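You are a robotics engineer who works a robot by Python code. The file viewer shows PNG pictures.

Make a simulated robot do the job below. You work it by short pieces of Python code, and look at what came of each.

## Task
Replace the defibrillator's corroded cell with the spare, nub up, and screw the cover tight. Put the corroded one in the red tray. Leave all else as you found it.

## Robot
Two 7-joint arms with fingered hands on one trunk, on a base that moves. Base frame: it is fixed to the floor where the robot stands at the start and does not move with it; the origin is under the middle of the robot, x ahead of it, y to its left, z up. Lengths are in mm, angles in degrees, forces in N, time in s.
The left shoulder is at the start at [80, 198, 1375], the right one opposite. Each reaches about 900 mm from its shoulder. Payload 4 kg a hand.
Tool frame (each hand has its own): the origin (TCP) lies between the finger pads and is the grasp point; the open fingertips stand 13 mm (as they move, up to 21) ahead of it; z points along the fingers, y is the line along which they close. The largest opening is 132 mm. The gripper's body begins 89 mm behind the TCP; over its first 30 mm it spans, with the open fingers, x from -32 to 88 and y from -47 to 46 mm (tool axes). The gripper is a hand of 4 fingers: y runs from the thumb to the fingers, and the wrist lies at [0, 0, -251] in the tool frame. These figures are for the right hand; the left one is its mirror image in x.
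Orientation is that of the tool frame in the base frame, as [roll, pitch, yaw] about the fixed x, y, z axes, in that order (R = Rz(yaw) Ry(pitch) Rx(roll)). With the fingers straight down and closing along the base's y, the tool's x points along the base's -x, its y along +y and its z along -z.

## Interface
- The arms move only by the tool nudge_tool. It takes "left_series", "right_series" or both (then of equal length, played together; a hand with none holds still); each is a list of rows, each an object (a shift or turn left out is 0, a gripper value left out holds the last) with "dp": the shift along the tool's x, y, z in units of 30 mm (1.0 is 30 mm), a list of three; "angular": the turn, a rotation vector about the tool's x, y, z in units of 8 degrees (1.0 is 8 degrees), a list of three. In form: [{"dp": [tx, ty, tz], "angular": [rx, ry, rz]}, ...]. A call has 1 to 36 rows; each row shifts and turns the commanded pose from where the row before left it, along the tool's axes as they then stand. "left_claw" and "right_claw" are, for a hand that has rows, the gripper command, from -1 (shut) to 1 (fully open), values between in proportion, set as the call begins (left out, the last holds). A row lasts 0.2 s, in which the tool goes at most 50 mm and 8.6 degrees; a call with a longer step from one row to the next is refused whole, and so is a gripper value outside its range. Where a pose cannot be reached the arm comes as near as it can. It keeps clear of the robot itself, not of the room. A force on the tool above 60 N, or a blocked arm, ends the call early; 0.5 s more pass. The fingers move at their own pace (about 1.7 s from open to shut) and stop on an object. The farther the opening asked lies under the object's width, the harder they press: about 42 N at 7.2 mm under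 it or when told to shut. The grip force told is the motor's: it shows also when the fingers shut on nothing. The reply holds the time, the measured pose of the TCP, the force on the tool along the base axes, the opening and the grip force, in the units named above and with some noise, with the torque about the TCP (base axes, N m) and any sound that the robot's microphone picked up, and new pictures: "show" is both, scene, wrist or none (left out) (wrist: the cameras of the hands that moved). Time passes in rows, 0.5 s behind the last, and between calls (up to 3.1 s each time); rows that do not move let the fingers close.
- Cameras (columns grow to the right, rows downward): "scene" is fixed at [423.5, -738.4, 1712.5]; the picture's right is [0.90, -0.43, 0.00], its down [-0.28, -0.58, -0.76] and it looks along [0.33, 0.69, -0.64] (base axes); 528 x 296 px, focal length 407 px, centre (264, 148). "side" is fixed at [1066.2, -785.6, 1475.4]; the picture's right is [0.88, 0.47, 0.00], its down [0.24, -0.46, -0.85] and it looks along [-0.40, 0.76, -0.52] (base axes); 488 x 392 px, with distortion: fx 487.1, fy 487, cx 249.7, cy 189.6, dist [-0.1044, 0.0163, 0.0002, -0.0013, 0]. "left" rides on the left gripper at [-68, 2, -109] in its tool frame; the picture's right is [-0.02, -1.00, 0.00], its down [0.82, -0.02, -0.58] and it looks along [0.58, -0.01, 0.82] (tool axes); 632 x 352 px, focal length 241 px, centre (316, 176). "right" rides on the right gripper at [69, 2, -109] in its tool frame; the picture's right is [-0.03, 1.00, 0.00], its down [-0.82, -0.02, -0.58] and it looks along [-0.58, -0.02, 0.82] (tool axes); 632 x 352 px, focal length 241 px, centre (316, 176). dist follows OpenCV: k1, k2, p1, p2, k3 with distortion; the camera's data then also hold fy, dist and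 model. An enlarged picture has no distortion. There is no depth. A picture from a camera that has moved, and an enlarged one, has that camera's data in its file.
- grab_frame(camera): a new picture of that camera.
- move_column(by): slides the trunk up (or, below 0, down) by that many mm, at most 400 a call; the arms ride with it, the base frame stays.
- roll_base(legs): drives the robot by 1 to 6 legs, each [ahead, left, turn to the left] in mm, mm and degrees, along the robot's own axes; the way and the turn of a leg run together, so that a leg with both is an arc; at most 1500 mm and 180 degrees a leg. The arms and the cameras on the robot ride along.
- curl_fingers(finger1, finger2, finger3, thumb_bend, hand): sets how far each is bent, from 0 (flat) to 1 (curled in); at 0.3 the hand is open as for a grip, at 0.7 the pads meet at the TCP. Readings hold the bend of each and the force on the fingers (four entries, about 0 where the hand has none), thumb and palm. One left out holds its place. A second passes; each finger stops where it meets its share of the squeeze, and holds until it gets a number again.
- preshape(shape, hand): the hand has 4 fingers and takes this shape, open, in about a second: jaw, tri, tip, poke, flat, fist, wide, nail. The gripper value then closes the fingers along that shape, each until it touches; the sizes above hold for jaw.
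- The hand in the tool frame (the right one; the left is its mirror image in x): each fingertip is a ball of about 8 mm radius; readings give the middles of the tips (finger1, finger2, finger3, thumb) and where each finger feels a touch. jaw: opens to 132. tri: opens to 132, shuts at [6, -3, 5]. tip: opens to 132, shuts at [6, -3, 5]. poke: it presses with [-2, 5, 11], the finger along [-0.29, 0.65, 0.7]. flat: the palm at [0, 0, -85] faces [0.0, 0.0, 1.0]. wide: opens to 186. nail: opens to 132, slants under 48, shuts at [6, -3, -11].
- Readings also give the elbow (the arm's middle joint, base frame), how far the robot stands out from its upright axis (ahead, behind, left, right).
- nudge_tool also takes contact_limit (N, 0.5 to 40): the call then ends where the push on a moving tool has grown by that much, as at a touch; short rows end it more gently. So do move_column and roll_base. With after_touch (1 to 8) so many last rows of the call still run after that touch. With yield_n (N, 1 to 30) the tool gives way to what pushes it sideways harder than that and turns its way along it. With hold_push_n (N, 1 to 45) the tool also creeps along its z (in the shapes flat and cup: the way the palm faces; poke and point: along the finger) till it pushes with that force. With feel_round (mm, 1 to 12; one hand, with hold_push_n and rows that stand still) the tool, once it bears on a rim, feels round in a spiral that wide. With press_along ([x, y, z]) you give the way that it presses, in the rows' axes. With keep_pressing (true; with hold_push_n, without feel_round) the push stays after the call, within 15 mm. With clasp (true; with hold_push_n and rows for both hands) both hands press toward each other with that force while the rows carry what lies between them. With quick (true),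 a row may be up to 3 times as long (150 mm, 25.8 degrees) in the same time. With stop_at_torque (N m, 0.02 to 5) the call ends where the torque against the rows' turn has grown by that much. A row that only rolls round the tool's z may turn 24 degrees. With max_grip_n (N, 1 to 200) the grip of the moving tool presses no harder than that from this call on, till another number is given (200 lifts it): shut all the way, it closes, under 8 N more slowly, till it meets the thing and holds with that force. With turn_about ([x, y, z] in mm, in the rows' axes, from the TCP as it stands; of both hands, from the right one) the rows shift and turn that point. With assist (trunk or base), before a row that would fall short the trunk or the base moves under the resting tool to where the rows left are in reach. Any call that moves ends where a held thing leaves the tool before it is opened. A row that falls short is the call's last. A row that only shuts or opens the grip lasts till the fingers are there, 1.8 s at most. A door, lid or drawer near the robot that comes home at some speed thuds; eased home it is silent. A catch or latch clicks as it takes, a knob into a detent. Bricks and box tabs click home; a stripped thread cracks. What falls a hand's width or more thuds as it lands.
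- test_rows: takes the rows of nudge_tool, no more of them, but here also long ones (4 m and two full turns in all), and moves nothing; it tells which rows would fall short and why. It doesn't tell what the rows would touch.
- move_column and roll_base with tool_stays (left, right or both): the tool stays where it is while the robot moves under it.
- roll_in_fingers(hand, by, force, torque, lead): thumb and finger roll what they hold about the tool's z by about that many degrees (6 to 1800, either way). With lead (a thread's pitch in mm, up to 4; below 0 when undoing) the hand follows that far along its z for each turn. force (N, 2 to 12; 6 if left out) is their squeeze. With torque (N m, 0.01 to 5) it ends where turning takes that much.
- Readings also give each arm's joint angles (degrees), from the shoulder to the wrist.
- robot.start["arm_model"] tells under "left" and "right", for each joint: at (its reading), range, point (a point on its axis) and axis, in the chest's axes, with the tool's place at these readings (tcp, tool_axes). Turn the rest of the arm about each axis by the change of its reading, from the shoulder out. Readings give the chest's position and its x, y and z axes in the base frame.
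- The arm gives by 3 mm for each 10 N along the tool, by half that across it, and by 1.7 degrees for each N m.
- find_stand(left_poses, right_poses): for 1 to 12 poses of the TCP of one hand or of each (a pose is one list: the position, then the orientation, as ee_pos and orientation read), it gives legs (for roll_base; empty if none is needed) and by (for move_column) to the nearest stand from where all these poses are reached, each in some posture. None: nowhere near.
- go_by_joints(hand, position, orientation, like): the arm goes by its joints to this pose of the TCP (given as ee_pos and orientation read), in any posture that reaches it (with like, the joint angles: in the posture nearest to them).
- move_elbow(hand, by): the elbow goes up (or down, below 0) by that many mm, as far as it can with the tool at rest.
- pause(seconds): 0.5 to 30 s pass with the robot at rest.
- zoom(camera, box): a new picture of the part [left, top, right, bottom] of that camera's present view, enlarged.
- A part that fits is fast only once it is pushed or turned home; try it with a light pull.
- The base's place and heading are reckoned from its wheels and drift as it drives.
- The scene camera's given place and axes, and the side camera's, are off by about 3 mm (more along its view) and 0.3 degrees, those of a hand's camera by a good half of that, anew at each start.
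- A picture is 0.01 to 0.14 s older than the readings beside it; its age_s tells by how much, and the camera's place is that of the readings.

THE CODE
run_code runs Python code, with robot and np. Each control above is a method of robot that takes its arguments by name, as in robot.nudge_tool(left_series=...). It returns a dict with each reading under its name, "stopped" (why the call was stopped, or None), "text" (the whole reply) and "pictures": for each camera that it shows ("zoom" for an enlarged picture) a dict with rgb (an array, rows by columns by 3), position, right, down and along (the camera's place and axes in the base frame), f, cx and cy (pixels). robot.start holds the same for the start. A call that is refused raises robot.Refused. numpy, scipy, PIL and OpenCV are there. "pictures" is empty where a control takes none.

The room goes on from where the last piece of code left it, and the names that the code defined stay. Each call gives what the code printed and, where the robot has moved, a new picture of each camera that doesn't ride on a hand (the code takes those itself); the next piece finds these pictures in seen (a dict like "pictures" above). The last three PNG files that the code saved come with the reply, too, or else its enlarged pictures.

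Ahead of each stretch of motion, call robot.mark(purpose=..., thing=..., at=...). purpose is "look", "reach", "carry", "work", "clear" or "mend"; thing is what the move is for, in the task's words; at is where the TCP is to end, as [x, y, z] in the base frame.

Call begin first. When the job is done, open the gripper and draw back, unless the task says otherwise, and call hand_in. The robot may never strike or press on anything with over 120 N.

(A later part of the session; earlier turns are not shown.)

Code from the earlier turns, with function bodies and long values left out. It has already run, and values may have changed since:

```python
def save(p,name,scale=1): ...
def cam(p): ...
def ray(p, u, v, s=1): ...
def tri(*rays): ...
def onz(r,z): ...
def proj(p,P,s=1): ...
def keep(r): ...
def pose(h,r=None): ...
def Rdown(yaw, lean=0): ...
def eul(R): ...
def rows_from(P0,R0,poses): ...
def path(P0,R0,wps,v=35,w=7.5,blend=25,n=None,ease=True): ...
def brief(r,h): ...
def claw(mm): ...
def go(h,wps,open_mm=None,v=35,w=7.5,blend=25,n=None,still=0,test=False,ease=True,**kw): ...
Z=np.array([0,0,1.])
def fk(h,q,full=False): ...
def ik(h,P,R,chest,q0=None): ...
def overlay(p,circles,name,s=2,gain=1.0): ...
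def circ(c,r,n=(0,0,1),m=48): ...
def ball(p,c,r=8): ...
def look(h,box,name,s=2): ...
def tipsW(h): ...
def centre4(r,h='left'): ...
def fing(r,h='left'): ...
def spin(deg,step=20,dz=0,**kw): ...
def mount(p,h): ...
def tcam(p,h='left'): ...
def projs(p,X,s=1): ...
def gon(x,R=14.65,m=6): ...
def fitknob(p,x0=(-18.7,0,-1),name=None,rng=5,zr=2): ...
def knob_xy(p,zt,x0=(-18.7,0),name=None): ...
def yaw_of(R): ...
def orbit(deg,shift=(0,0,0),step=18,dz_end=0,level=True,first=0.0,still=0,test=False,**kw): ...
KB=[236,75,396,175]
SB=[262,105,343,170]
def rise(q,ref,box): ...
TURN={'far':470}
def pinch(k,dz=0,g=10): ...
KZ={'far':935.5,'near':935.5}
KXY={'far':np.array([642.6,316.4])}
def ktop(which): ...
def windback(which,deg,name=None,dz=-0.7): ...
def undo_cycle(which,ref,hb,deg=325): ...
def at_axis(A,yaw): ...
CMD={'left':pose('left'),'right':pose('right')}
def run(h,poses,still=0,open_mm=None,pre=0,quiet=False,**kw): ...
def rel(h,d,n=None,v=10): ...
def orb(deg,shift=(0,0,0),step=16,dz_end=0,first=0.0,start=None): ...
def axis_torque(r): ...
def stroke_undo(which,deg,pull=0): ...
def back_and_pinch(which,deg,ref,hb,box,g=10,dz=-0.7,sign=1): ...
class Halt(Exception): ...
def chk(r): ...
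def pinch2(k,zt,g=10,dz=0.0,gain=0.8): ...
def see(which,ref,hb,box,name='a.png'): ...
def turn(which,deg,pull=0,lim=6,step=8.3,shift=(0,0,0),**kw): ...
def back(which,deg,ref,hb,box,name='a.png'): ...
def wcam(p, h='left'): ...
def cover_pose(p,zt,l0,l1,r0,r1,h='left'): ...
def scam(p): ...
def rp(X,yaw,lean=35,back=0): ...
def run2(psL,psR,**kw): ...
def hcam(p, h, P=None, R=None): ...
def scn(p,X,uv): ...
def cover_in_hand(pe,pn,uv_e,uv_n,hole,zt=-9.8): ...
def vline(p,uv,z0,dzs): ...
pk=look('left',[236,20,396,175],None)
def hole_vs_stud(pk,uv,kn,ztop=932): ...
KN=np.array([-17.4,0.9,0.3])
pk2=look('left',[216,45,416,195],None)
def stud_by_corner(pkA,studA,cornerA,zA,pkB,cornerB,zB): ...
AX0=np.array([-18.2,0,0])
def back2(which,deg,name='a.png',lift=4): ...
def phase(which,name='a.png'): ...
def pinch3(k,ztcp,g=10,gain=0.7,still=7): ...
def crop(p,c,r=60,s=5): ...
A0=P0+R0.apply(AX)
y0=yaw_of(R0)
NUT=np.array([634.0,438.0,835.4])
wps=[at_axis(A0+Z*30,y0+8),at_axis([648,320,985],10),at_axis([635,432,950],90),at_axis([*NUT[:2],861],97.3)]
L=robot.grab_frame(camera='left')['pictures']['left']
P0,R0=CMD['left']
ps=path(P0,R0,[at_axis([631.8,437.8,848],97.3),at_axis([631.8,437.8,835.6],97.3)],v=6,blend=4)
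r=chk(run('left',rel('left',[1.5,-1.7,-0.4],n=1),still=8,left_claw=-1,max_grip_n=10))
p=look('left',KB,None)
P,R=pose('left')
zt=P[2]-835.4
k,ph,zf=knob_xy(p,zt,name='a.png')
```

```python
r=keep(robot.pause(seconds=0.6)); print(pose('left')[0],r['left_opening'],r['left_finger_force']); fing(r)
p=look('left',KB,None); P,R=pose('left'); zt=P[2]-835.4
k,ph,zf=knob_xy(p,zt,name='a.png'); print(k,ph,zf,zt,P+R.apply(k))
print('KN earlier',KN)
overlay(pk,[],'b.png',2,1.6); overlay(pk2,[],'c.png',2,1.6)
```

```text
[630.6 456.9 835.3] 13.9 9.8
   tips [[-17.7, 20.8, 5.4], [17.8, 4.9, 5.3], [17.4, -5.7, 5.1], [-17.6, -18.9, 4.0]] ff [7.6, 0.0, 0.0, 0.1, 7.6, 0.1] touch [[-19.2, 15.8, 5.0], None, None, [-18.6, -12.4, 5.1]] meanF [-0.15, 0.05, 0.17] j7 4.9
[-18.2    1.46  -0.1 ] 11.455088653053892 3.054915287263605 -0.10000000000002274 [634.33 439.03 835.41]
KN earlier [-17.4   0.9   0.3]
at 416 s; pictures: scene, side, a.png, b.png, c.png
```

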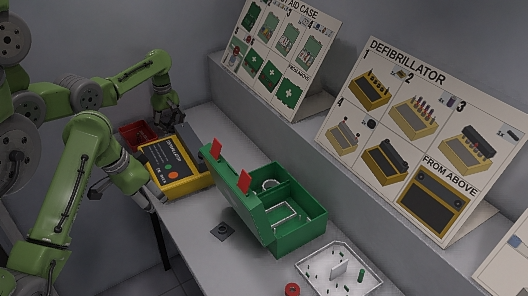

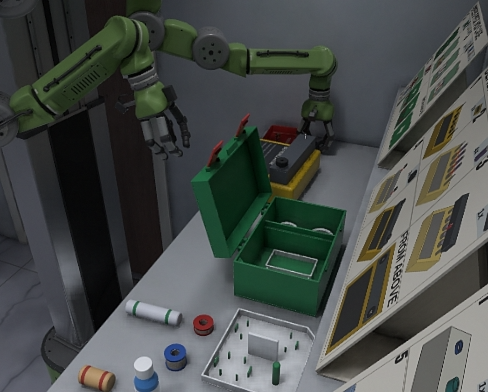

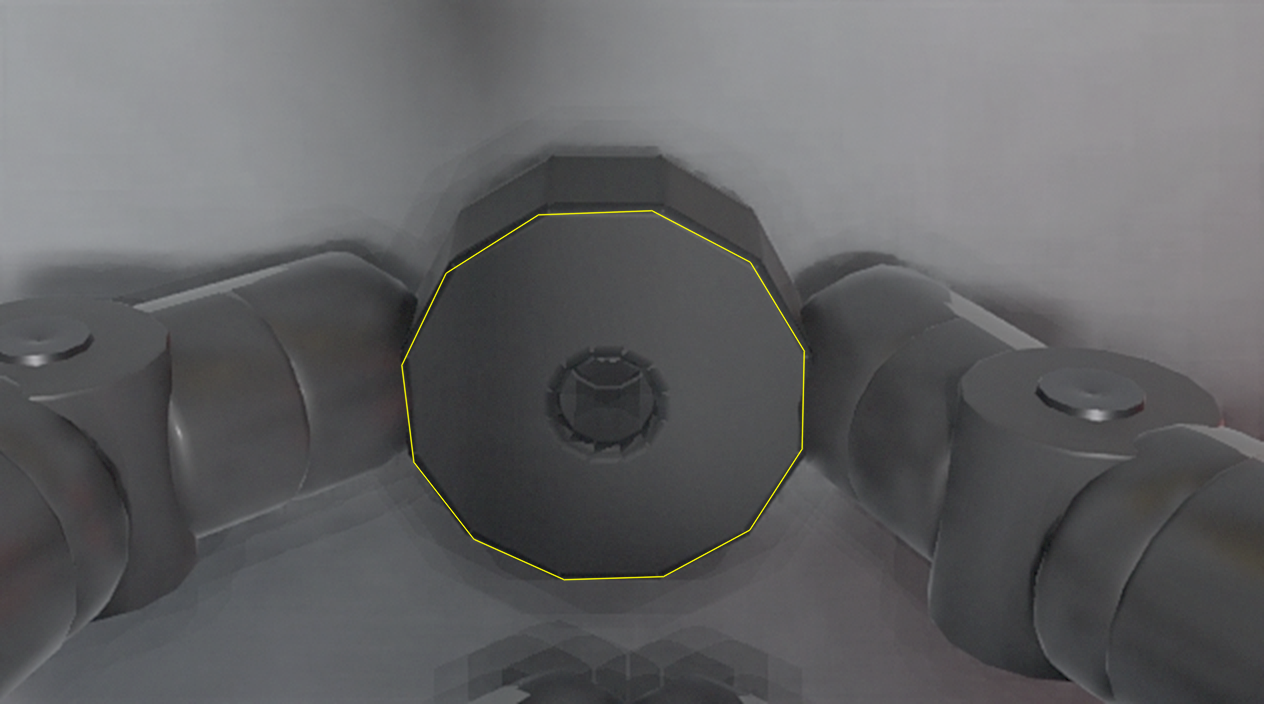

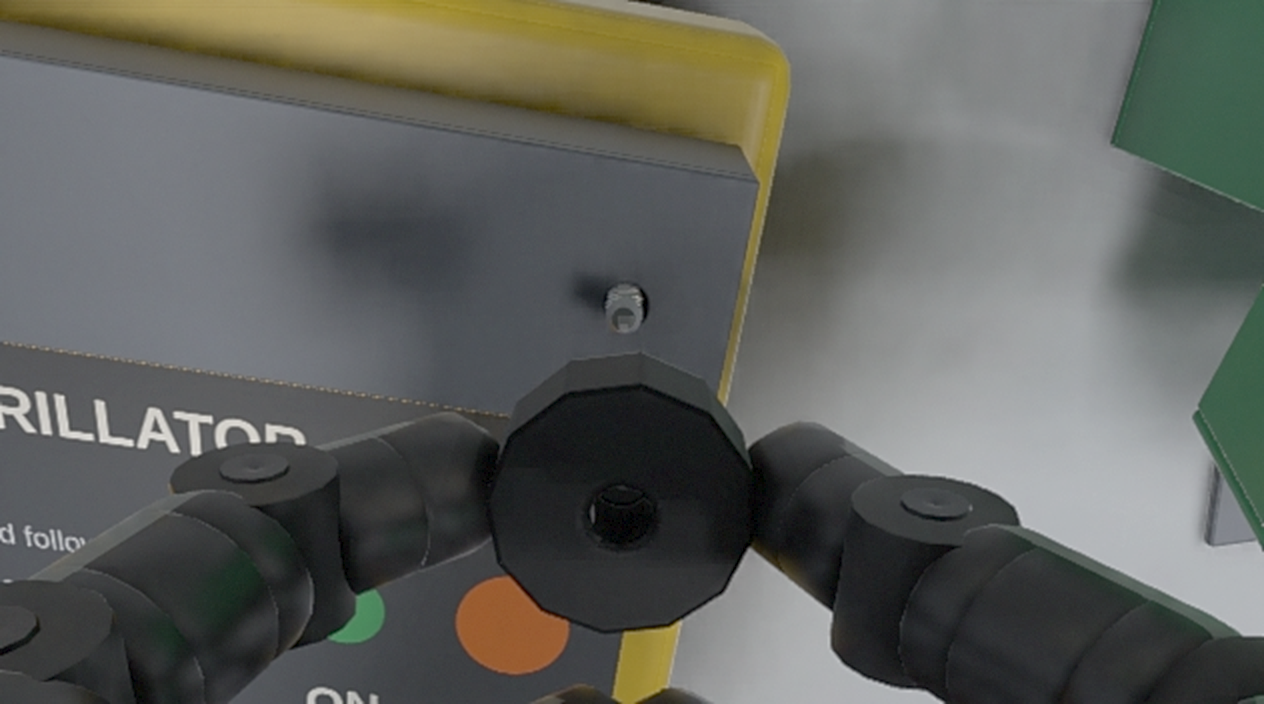

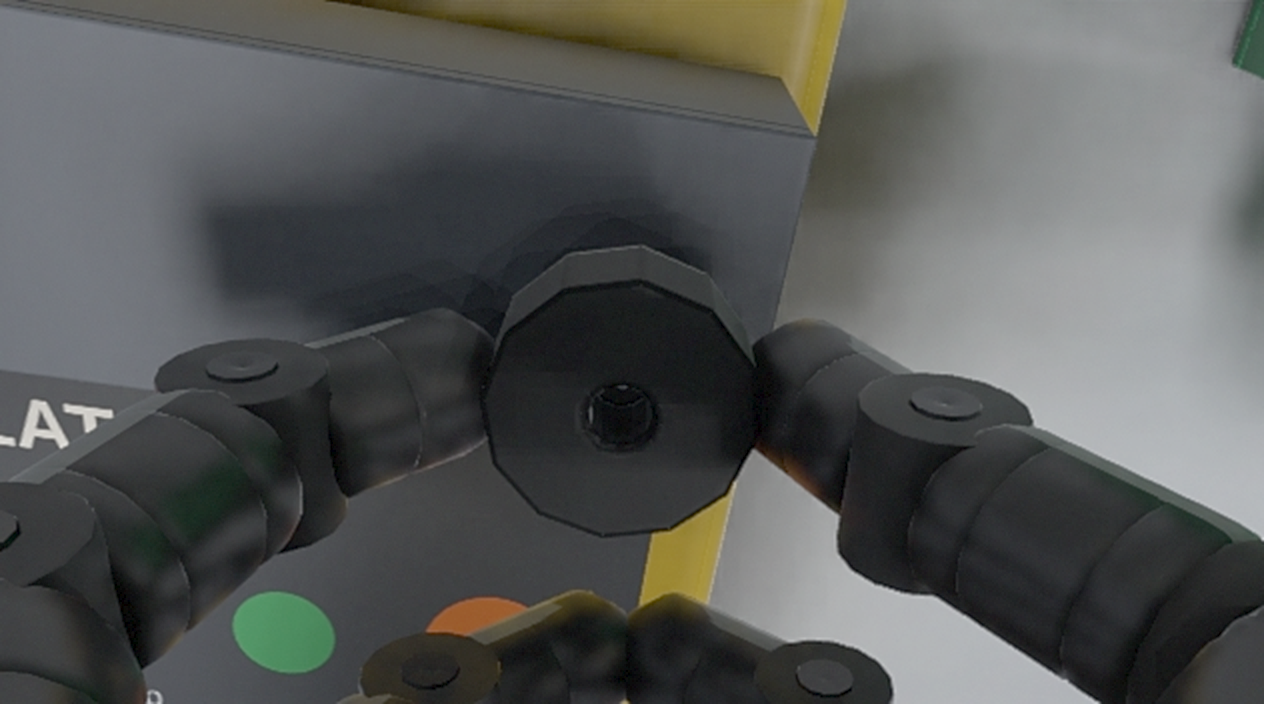

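```python
KN=np.array([-18.2,1.4,0.0])
def at_nut(A,yaw): R=Rdown(yaw); return (np.array(A,float)-R.apply(KN),R)
P0,R0=CMD['left']; A0=P0+R0.apply(KN)
STF2=np.array([647.5,321.0])
wps=[at_nut(A0+Z*45,98),at_nut([637,415,975],130),at_nut([*STF2,1004],210)]
ps=path(P0,R0,wps,v=26,w=8,blend=25); print(len(ps))
for P,R in ps: print(np.round(P+R.apply(KN)),round(yaw_of(R)),end=' | ')
t=robot.test_rows(left_series=rows_from(P0,R0,ps+[at_nut([*STF2,938],210),at_nut([*STF2,938],110),at_nut([*STF2,938],10),at_nut([*STF2,938],-95)])); print(t['text'][:600])
print(max(np.degrees((a[1].inv()*b[1]).magnitude()) for a,b in zip([(P0,R0)]+ps[:-1],ps)))
if 'every row is in reach' in t['text']:
    robot.mark(purpose='carry',thing="cover's far knob nut",at=np.round(at_nut([*STF2,938.5],210)[0]).tolist())
    r=chk(run('left',ps,still=3)); fing(r)
    pk=look('left',[236,20,396,175],None); overlay(pk,[],'a.png',2,1.6)
    p=look('left',KB,None); k,ph,zf=knob_xy(p,0.0,name='b.png'); print(k,ph,zf)
```

```text
18
[631. 439. 845.] 97 | [631. 439. 864.] 98 | [632. 436. 888.] 101 | [633. 431. 912.] 108 | [635. 425. 934.] 116 | [636. 419. 957.] 124 | [638. 412. 972.] 132 | [640. 403. 978.] 139 | [642. 394. 981.] 147 | [644. 385. 984.] 155 | [645. 376. 987.] 163 | [647. 367. 990.] 170 | [647. 358. 992.] 178 | [648. 349. 995.] -174 | [648. 340. 998.] -166 | [ 648.  331. 1001.] -158 | [ 648.  324. 1003.] -153 | [ 648.  321. 1004.] -150 | every row is in reach
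left fingertips at the last pose, as now bent (base frame): [[629.0, 322.0, 933.0], [642.0, 285.0, 933.0], [653.0, 284.0, 933.0], [669.0, 318.0, 933.0]]
7.800000000000026
t 420.1 left pos [ 633.6  310.3 1006.1] ori [-179.8, 0.3, -150.3] meas-cmd [ 1.16 -0.39  2.1 ] [-0.02 -0.36 -0.3 ] F [0.1, 0.7, -0.1] [-0.1, -0.09, -0.31] M [-0.02, -0.03, 0.0] open 13.0 grip 9.4 chest z 1365.1
   tips [[-17.7, 20.8, 5.4], [17.8, 4.9, 5.3], [17.4, -5.7, 5.1], [-18.0, -18.2, 4.4]] ff [9.1, 0.0, 0.0, 0.0, 9.1, 0.0] touch [[-19.4, 15.6, 5.1], None, None, [-17.5, -12.8, 5.0]] meanF [-0.1, -0.09, -0.31] j7 158.3
[-18.52   1.66   0.  ] 16.02639362572873 1.6993985008150778
at 420 s; pictures: scene, side, a.png, b.png
```

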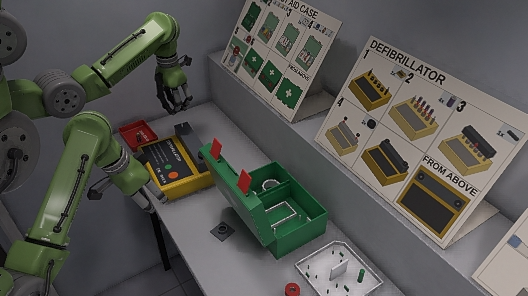

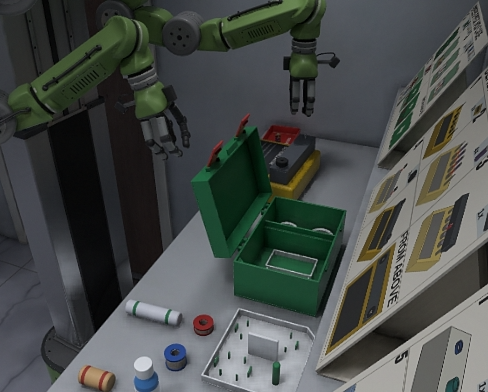

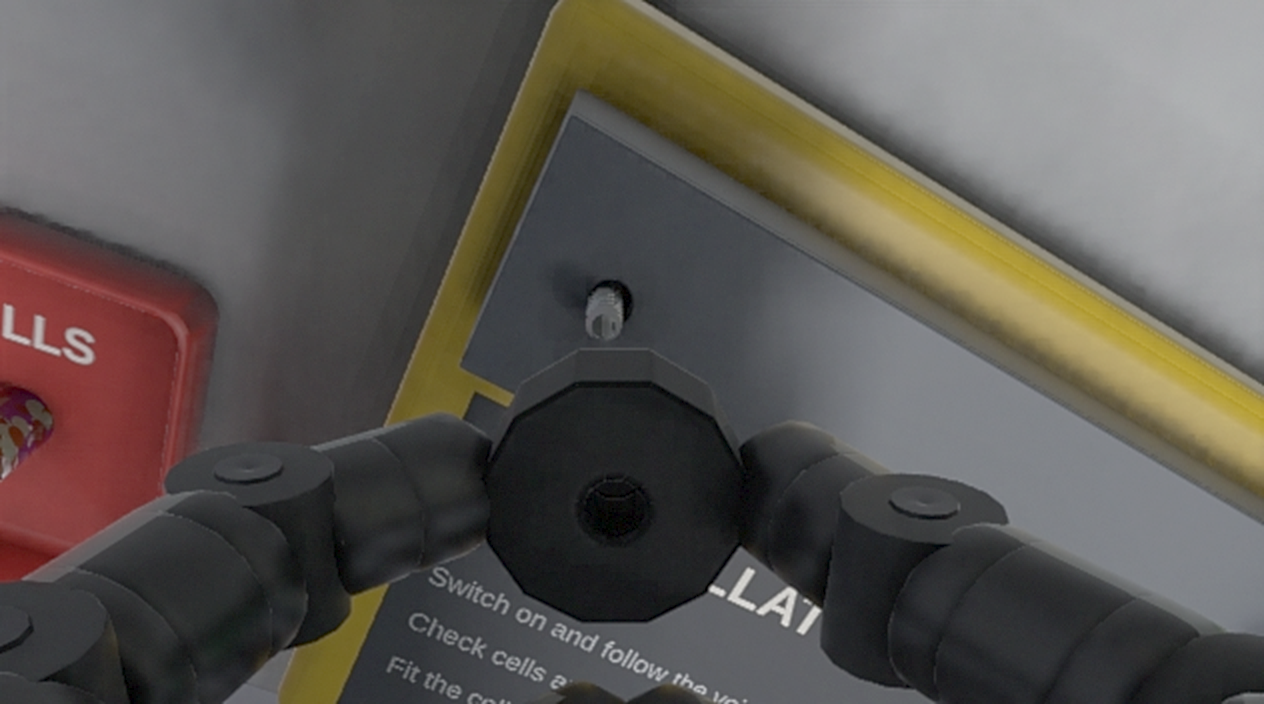

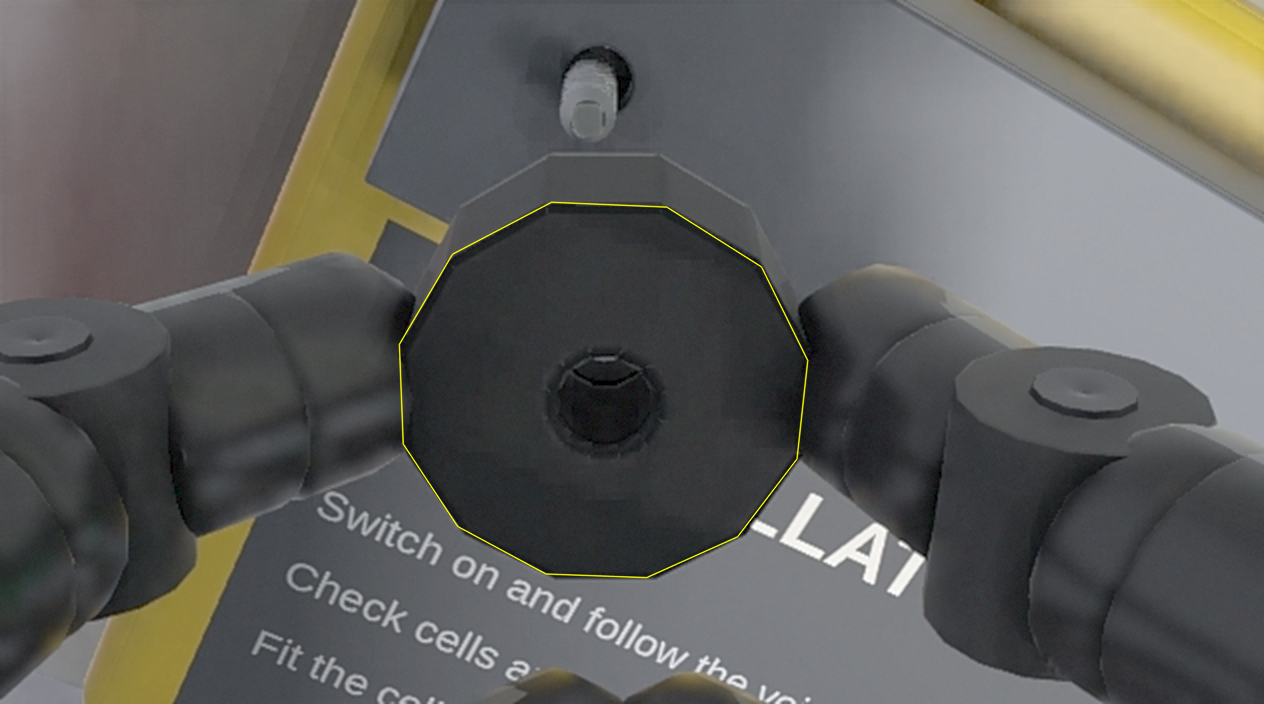

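```python
c=tcam(p); 
for z in (-0.5,0,0.5,1.0): print(z,onz(ray(c,604,402,2),z))
KN=np.r_[onz(ray(c,604,402,2),0.3)]
d=hole_vs_stud(pk,(603,326),KN); print(d)
d2=hole_vs_stud(p,(587,119),KN); print(d2)
P,R=pk['pose']['left']; cc=hcam(pk,'left',P,R)
print('corners',onz(ray(cc,573,114,2),919.5),onz(ray(cc,460,366,2),919.5),'stud',onz(ray(cc,603,326,2),932),'hole in cover',onz(ray(cc,610,302,2),919.5))
print(CMD['left'][0]+CMD['left'][1].apply(KN))
```

```text
-0.5 [-18.78   1.51  -0.5 ]
0 [-18.55   1.51   0.  ]
0.5 [-18.32   1.52   0.5 ]
1.0 [-18.08   1.52   1.  ]
stud [646.67 322.36 932.  ] hole [ 648.84  320.74 1005.89]
[-2.17  1.62  0.  ]
stud [646.56 322.27 932.  ] hole [ 648.84  320.74 1005.89]
[-2.28  1.53  0.  ]
corners [669.18 341.23 919.5 ] [624.03 339.01 919.5 ] stud [646.4  322.22 932.  ] hole in cover [647.4  321.66 919.5 ]
[ 647.62  321.2  1003.7 ]
at 420 s; pictures: none, as the robot has not moved
```

```python
P0,R0=CMD['left']
ps=path(P0,R0,[(P0+d*0.85+Z*(951.0-P0[2]),R0)],v=14)
r=chk(run('left',ps,still=3)); fing(r)
pk2=look('left',[236,20,396,175],None); overlay(pk2,[],'a.png',2,1.6)
qf=look('side',SB,None); overlay(qf,[],'b.png',2,1.8)
qs=look('scene',[150,95,238,145],None); overlay(qs,[],'c.png',2,1.8)
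```

```text
t 422.0 left pos [630.2 311.2 952.3] ori [-179.8, 0.3, -150.4] meas-cmd [-0.39 -0.86  1.3 ] [-0.02 -0.36 -0.4 ] F [0.4, -0.1, 0.1] [0.36, -0.11, 0.06] M [-0.01, 0.01, 0.01] open 13.0 grip 9.5 chest z 1365.1
   tips [[-17.7, 20.8, 5.4], [17.8, 4.9, 5.3], [17.4, -5.7, 5.1], [-18.0, -18.2, 4.4]] ff [9.2, 0.1, 0.0, 0.0, 9.0, 0.0] touch [[-18.8, 15.9, 5.3], None, None, [-18.0, -13.2, 4.6]] meanF [0.36, -0.11, 0.06] j7 150.9
at 422 s; pictures: scene, side, a.png, b.png, c.png
```

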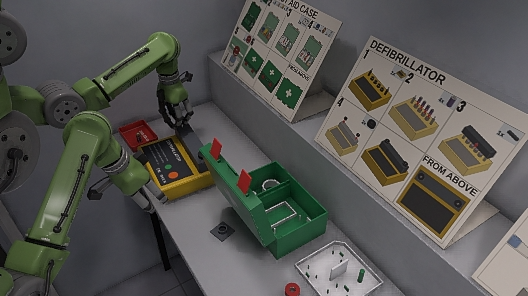

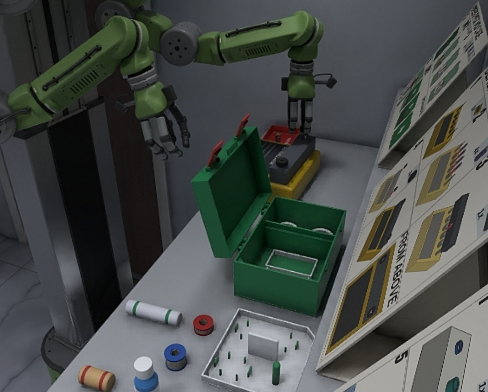

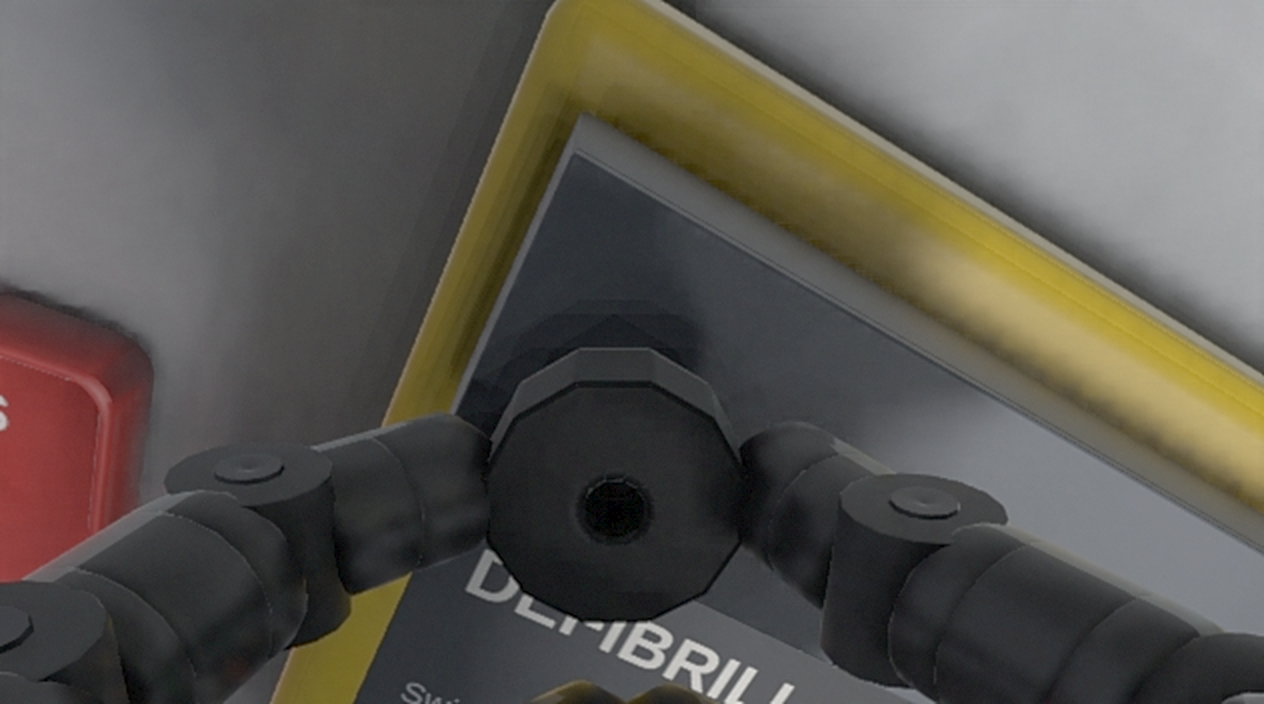

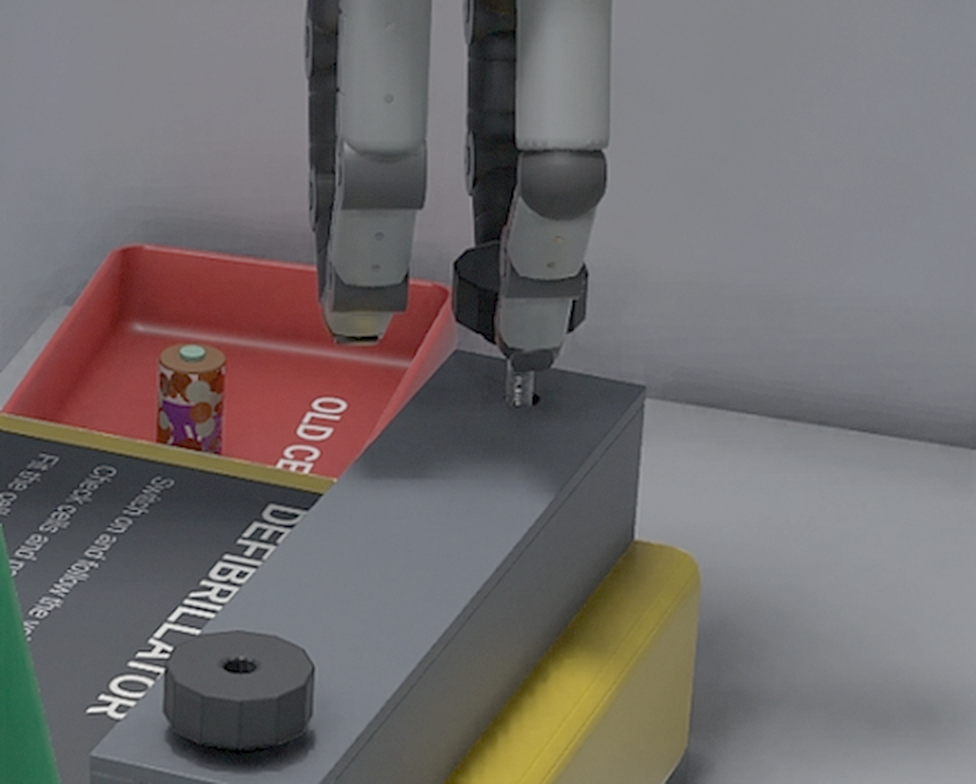

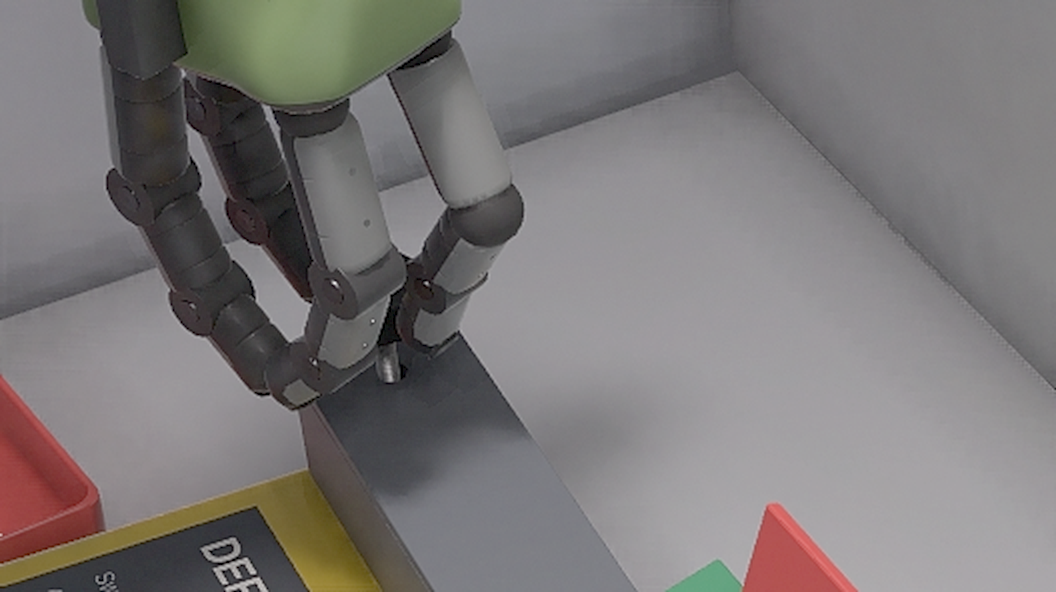

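```python
Rr=pk2['pose']['left'][1]
for zA,zB in ((1006.1,952.3),(1005,952.3),(1006.1,951.5),(1005,951.5),(1004,951)):
    st,rl=stud_by_corner(pk,(603,326),(573,114),zA,pk2,(575,153),zB)
    print(zA,zB,'stud-hole',np.round((st-Rr.apply(KN))[:2],2))
sb=onz(ray(qf,519,401,2),919.5); print(sb,[np.round(proj(qf,sb+Z*h,2),1) for h in (0,12.5,22,27,32)])
g=qf['rgb'].astype(float).mean(2)
print(np.round(g[196,248:272])); print(np.round(g[143,222:232]),np.round(g[148,288:299]))
```

```text
1006.1 952.3 stud-hole [0.63 0.4 ]
1005 952.3 stud-hole [0.77 0.52]
1006.1 951.5 stud-hole [0.74 0.43]
1005 951.5 stud-hole [0.89 0.55]
1004 951 stud-hole [1.09 0.67]
[645.59 325.58 919.5 ] [array([519.4, 401.3]), array([522.7, 350. ]), array([525.3, 310.8]), array([526.7, 290. ]), array([528. , 269.1])]
[16. 16. 18. 16. 17. 27. 31. 26. 22. 35. 45. 33. 24. 17. 25. 35. 41. 40.
 16. 11. 18. 18. 16. 16.]
[50. 56. 60. 52. 23. 18. 13.  6.  7.  6.] [35. 31. 22. 19. 15. 40. 72. 69. 69. 69. 70.]
at 422 s; pictures: none, as the robot has not moved
```

```python
P0,R0=CMD['left']
dd=np.array([1.1,0.55,0])
ps=[(P0+dd-Z*h,R0) for h in (1.0,2.5,4,5.5,7,8.5,10,11.2,12.4,13.4,14.2)]
r=run('left',ps,still=2,contact_limit=2.5); fing(r)
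p=look('left',KB,None); k,ph,zf=knob_xy(p,0.3,name='a.png'); print(k,ph,zf)
qf=look('side',SB,None); overlay(qf,[],'b.png',2,1.8)
```

```text
t 424.7 left pos [630.9 311.4 941.1] ori [-179.8, 0.3, -150.3] meas-cmd [0. 0. 0.] [0. 0. 0.] F [-0.1, -0.6, 1.0] None M [-0.01, -0.01, 0.02] open 12.9 grip 9.5 chest z 1364.1
   > stopped in row 11 (left hand): the force on the tool changed by as much as was asked; the commanded pose now lies on the row's line, as far along as the tool got
   tips [[-17.7, 20.8, 5.4], [17.8, 4.9, 5.3], [17.4, -5.7, 5.1], [-18.0, -18.2, 4.4]] ff [9.5, 0.1, 0.1, 0.0, 9.0, 0.1] touch [[-19.3, 16.5, 5.1], None, None, [-18.4, -12.6, 4.5]] meanF None j7 149.4
[-18.17   1.61   0.3 ] 13.346434286385879 0.8128590485462817
at 425 s; pictures: scene, side, a.png, b.png
```

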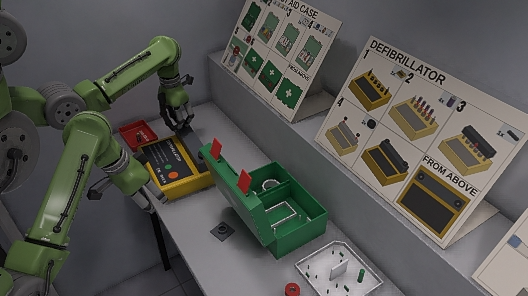

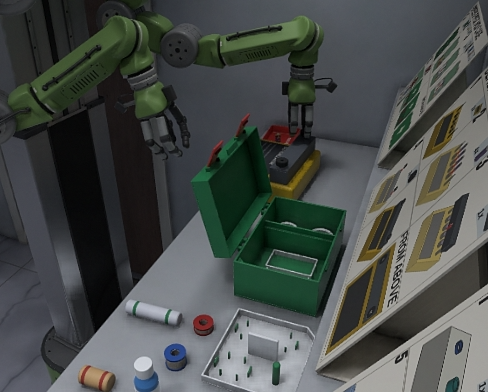

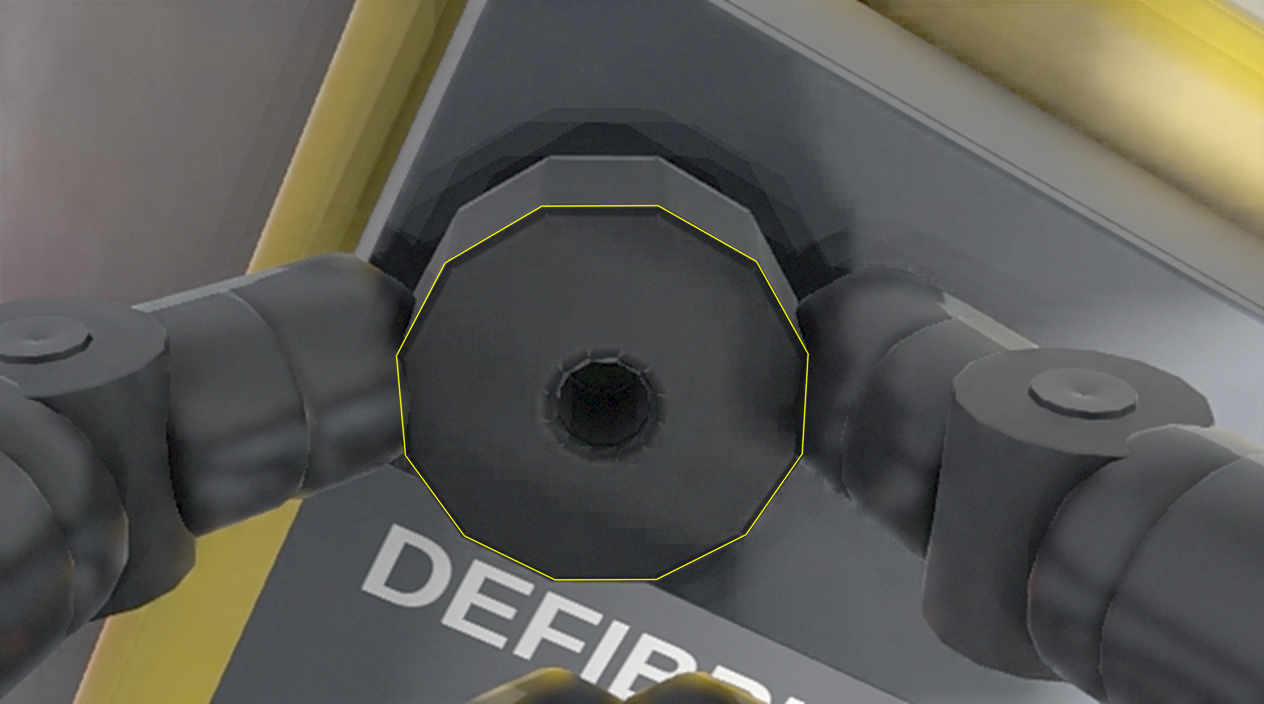

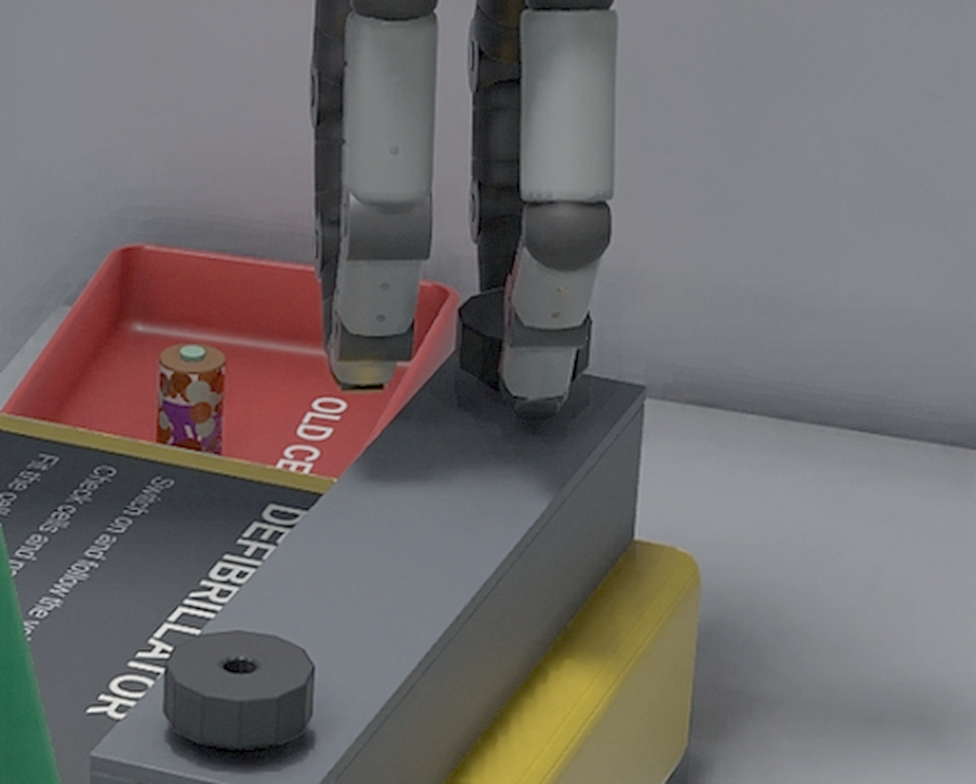

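```python
TURN['far']=1780; KXY['far']=np.array([646.4,322.0])
qf0=qf
robot.mark(purpose='work',thing="cover's far knob nut",at=[647,304,938])
AX=np.array([-18.3,1.55,0.0])
try:
    r=turn('far',298,step=8.55,shift=(0,0,-0.8),stop_at_torque=0.16)
except Halt as e: print('HALT',e)
finally: AX=np.array(AX0,float)
print(AX)
p=look('left',KB,None); k,ph,zf=knob_xy(p,0.3,name='a.png'); print(k,ph,zf)
qf=look('side',SB,None); overlay(qf,[],'b.png',2,1.8)
```

```text
t 432.3 left pos [650.1 303.7 939.6] ori [179.8, 0.4, -88.1] meas-cmd [1.98 0.13 0.13] [0.09 0.4  0.2 ] F [-1.0, 0.0, -2.1] None M [0.01, 0.01, 0.04] open 13.7 grip 10.0 chest z 1368.5
   tips [[-18.4, 21.7, 5.6], [17.8, 4.9, 5.3], [17.4, -5.7, 5.1], [-18.0, -18.2, 4.4]] ff [9.5, 0.0, 0.0, 0.0, 8.2, 0.1] touch [[-19.4, 17.1, 5.3], None, None, [-17.7, -12.2, 5.0]] meanF None j7 -125.9
   turned 297.8 axis torque 0.022
[-18.2   0.    0. ]
[-18.53   2.43   0.3 ] 13.652233033379584 2.336716927228056
at 432 s; pictures: scene, side, a.png, b.png
```

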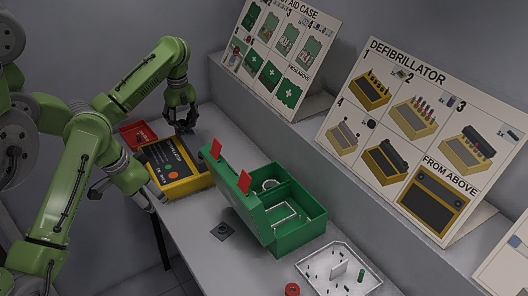

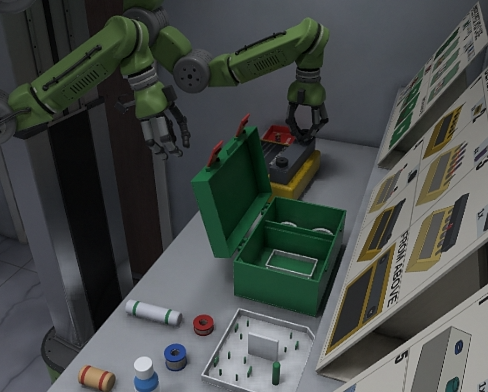

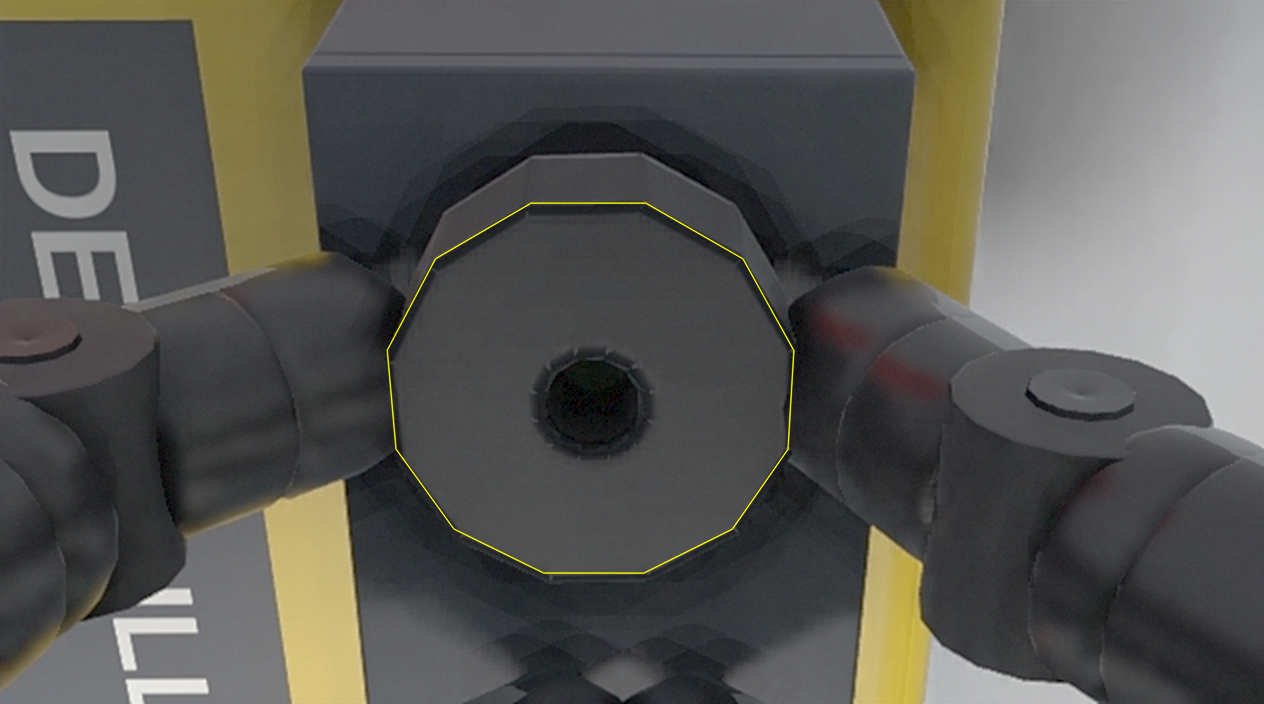

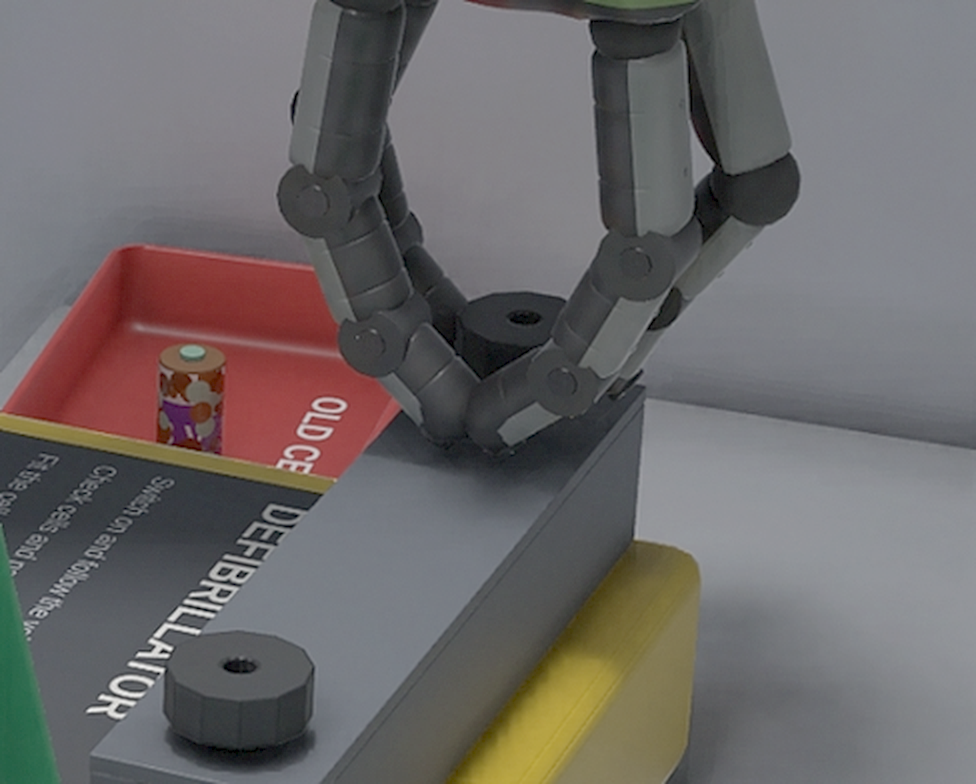

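```python
TURN['far']=1350; KZ['far']=936.0
def back2(which,deg,name='a.png',lift=4,k0=None):
    P0,R0=CMD['left']; st=None if k0 is None else (P0+R0.apply(np.r_[0.8*(k0[:2]-AX[:2]),0]),R0)
    ps=orb(deg,step=12,start=st); n=len(ps)
    ps=[(P+Z*lift*min(1,(i+1)/2,(n-1-i)/3),R) for i,(P,R) in enumerate(ps)]
    r=chk(run('left',ps,pre=1,open_mm=44,quick=True,contact_limit=3))
    print('   free axis torque',axis_torque(r),'j7',r['left_joint angles'][6])
    P,R=pose('left'); zt=P[2]-ktop(which)
    p=look('left',KB,None); k,ph,zf=knob_xy(p,zt,name=name)
    print('   knob in tool',k,round(ph,1),round(zf,1),'base',P+R.apply(k),'after',TURN[which])
    if np.linalg.norm(k[:2]-AX[:2])>4.0: raise Halt('knob not where expected')
    return k,zt
def gripped(r,need=4):
    if min(r['left_finger forces'][0],r['left_finger forces'][4])<need: r=keep(robot.pause(seconds=0.6))
    fing(r)
    if min(r['left_finger forces'][0],r['left_finger forces'][4])<need: raise Halt('no grip')
    return r
qfA=qf
try:
    k,zt=back2('far',-298,k0=k)
    r=gripped(pinch3(k,939.3,still=6))
    r=turn('far',298,step=8.55,stop_at_torque=0.16)
except Halt as e: print('HALT',e)
k,ph=phase('far')
qf=look('side',SB,None); overlay(qf,[],'b.png',2,1.8); print('SIDE',rise(qf,qfA,[490,290,550,335]))
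```

```text
t 439.2 left pos [629.1 314.  939.8] ori [180.0, 0.0, -150.0] meas-cmd [-0.72  1.05  0.33] [0.02 0.36 0.3 ] F [-0.1, -0.3, 0.7] None M [-0.02, 0.0, 0.0] open 44.4 grip 0.0 chest z 1364.6
   free axis torque 0.004 j7 146.7
   knob in tool [-19.19  -0.93   0.05] 8.5 2.1 base [646.18 322.79 939.75] after 1350
t 441.0 left pos [632.5 313.  939.7] ori [179.9, 0.1, -150.2] meas-cmd [1.76 0.28 0.63] [0.16 0.32 0.1 ] F [-0.8, 0.8, 0.0] [-0.12, -0.28, 0.08] M [-0.03, -0.01, -0.02] open 18.0 grip 1.9 chest z 1364.6
   tips [[-17.6, 19.9, 5.3], [17.5, 4.8, 5.7], [18.0, -6.3, 3.6], [-19.3, -19.3, 4.7]] ff [9.1, 0.0, 0.0, 0.0, 8.9, 0.0] touch [[-18.8, 13.9, 4.8], None, None, [-18.1, -15.1, 4.9]] meanF [0.13, 0.26, 0.37] j7 146.6
t 449.3 left pos [647.6 304.5 938. ] ori [179.8, 0.5, -87.9] meas-cmd [ 0.51  0.95 -0.24] [0.19 0.41 0.4 ] F [-1.9, -0.2, -0.1] None M [0.02, -0.03, 0.07] open 14.8 grip 10.2 chest z 1371.1
   tips [[-17.6, 19.9, 5.3], [17.5, 4.8, 5.7], [18.0, -6.3, 3.6], [-19.3, -19.3, 4.7]] ff [10.1, 0.0, 0.0, 0.0, 8.5, 0.0] touch [[-19.5, 15.5, 5.0], None, None, [-17.9, -13.9, 4.9]] meanF None j7 -132.0
   turned 297.7 axis torque 0.035
   knob in tool [-18.08   0.49  -0.92] phase 10.4 zf 2.8 yaw -87.9
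SIDE (-0.11, -0.86, 0.97)
at 449 s; pictures: scene, side, a.png, b.png
```

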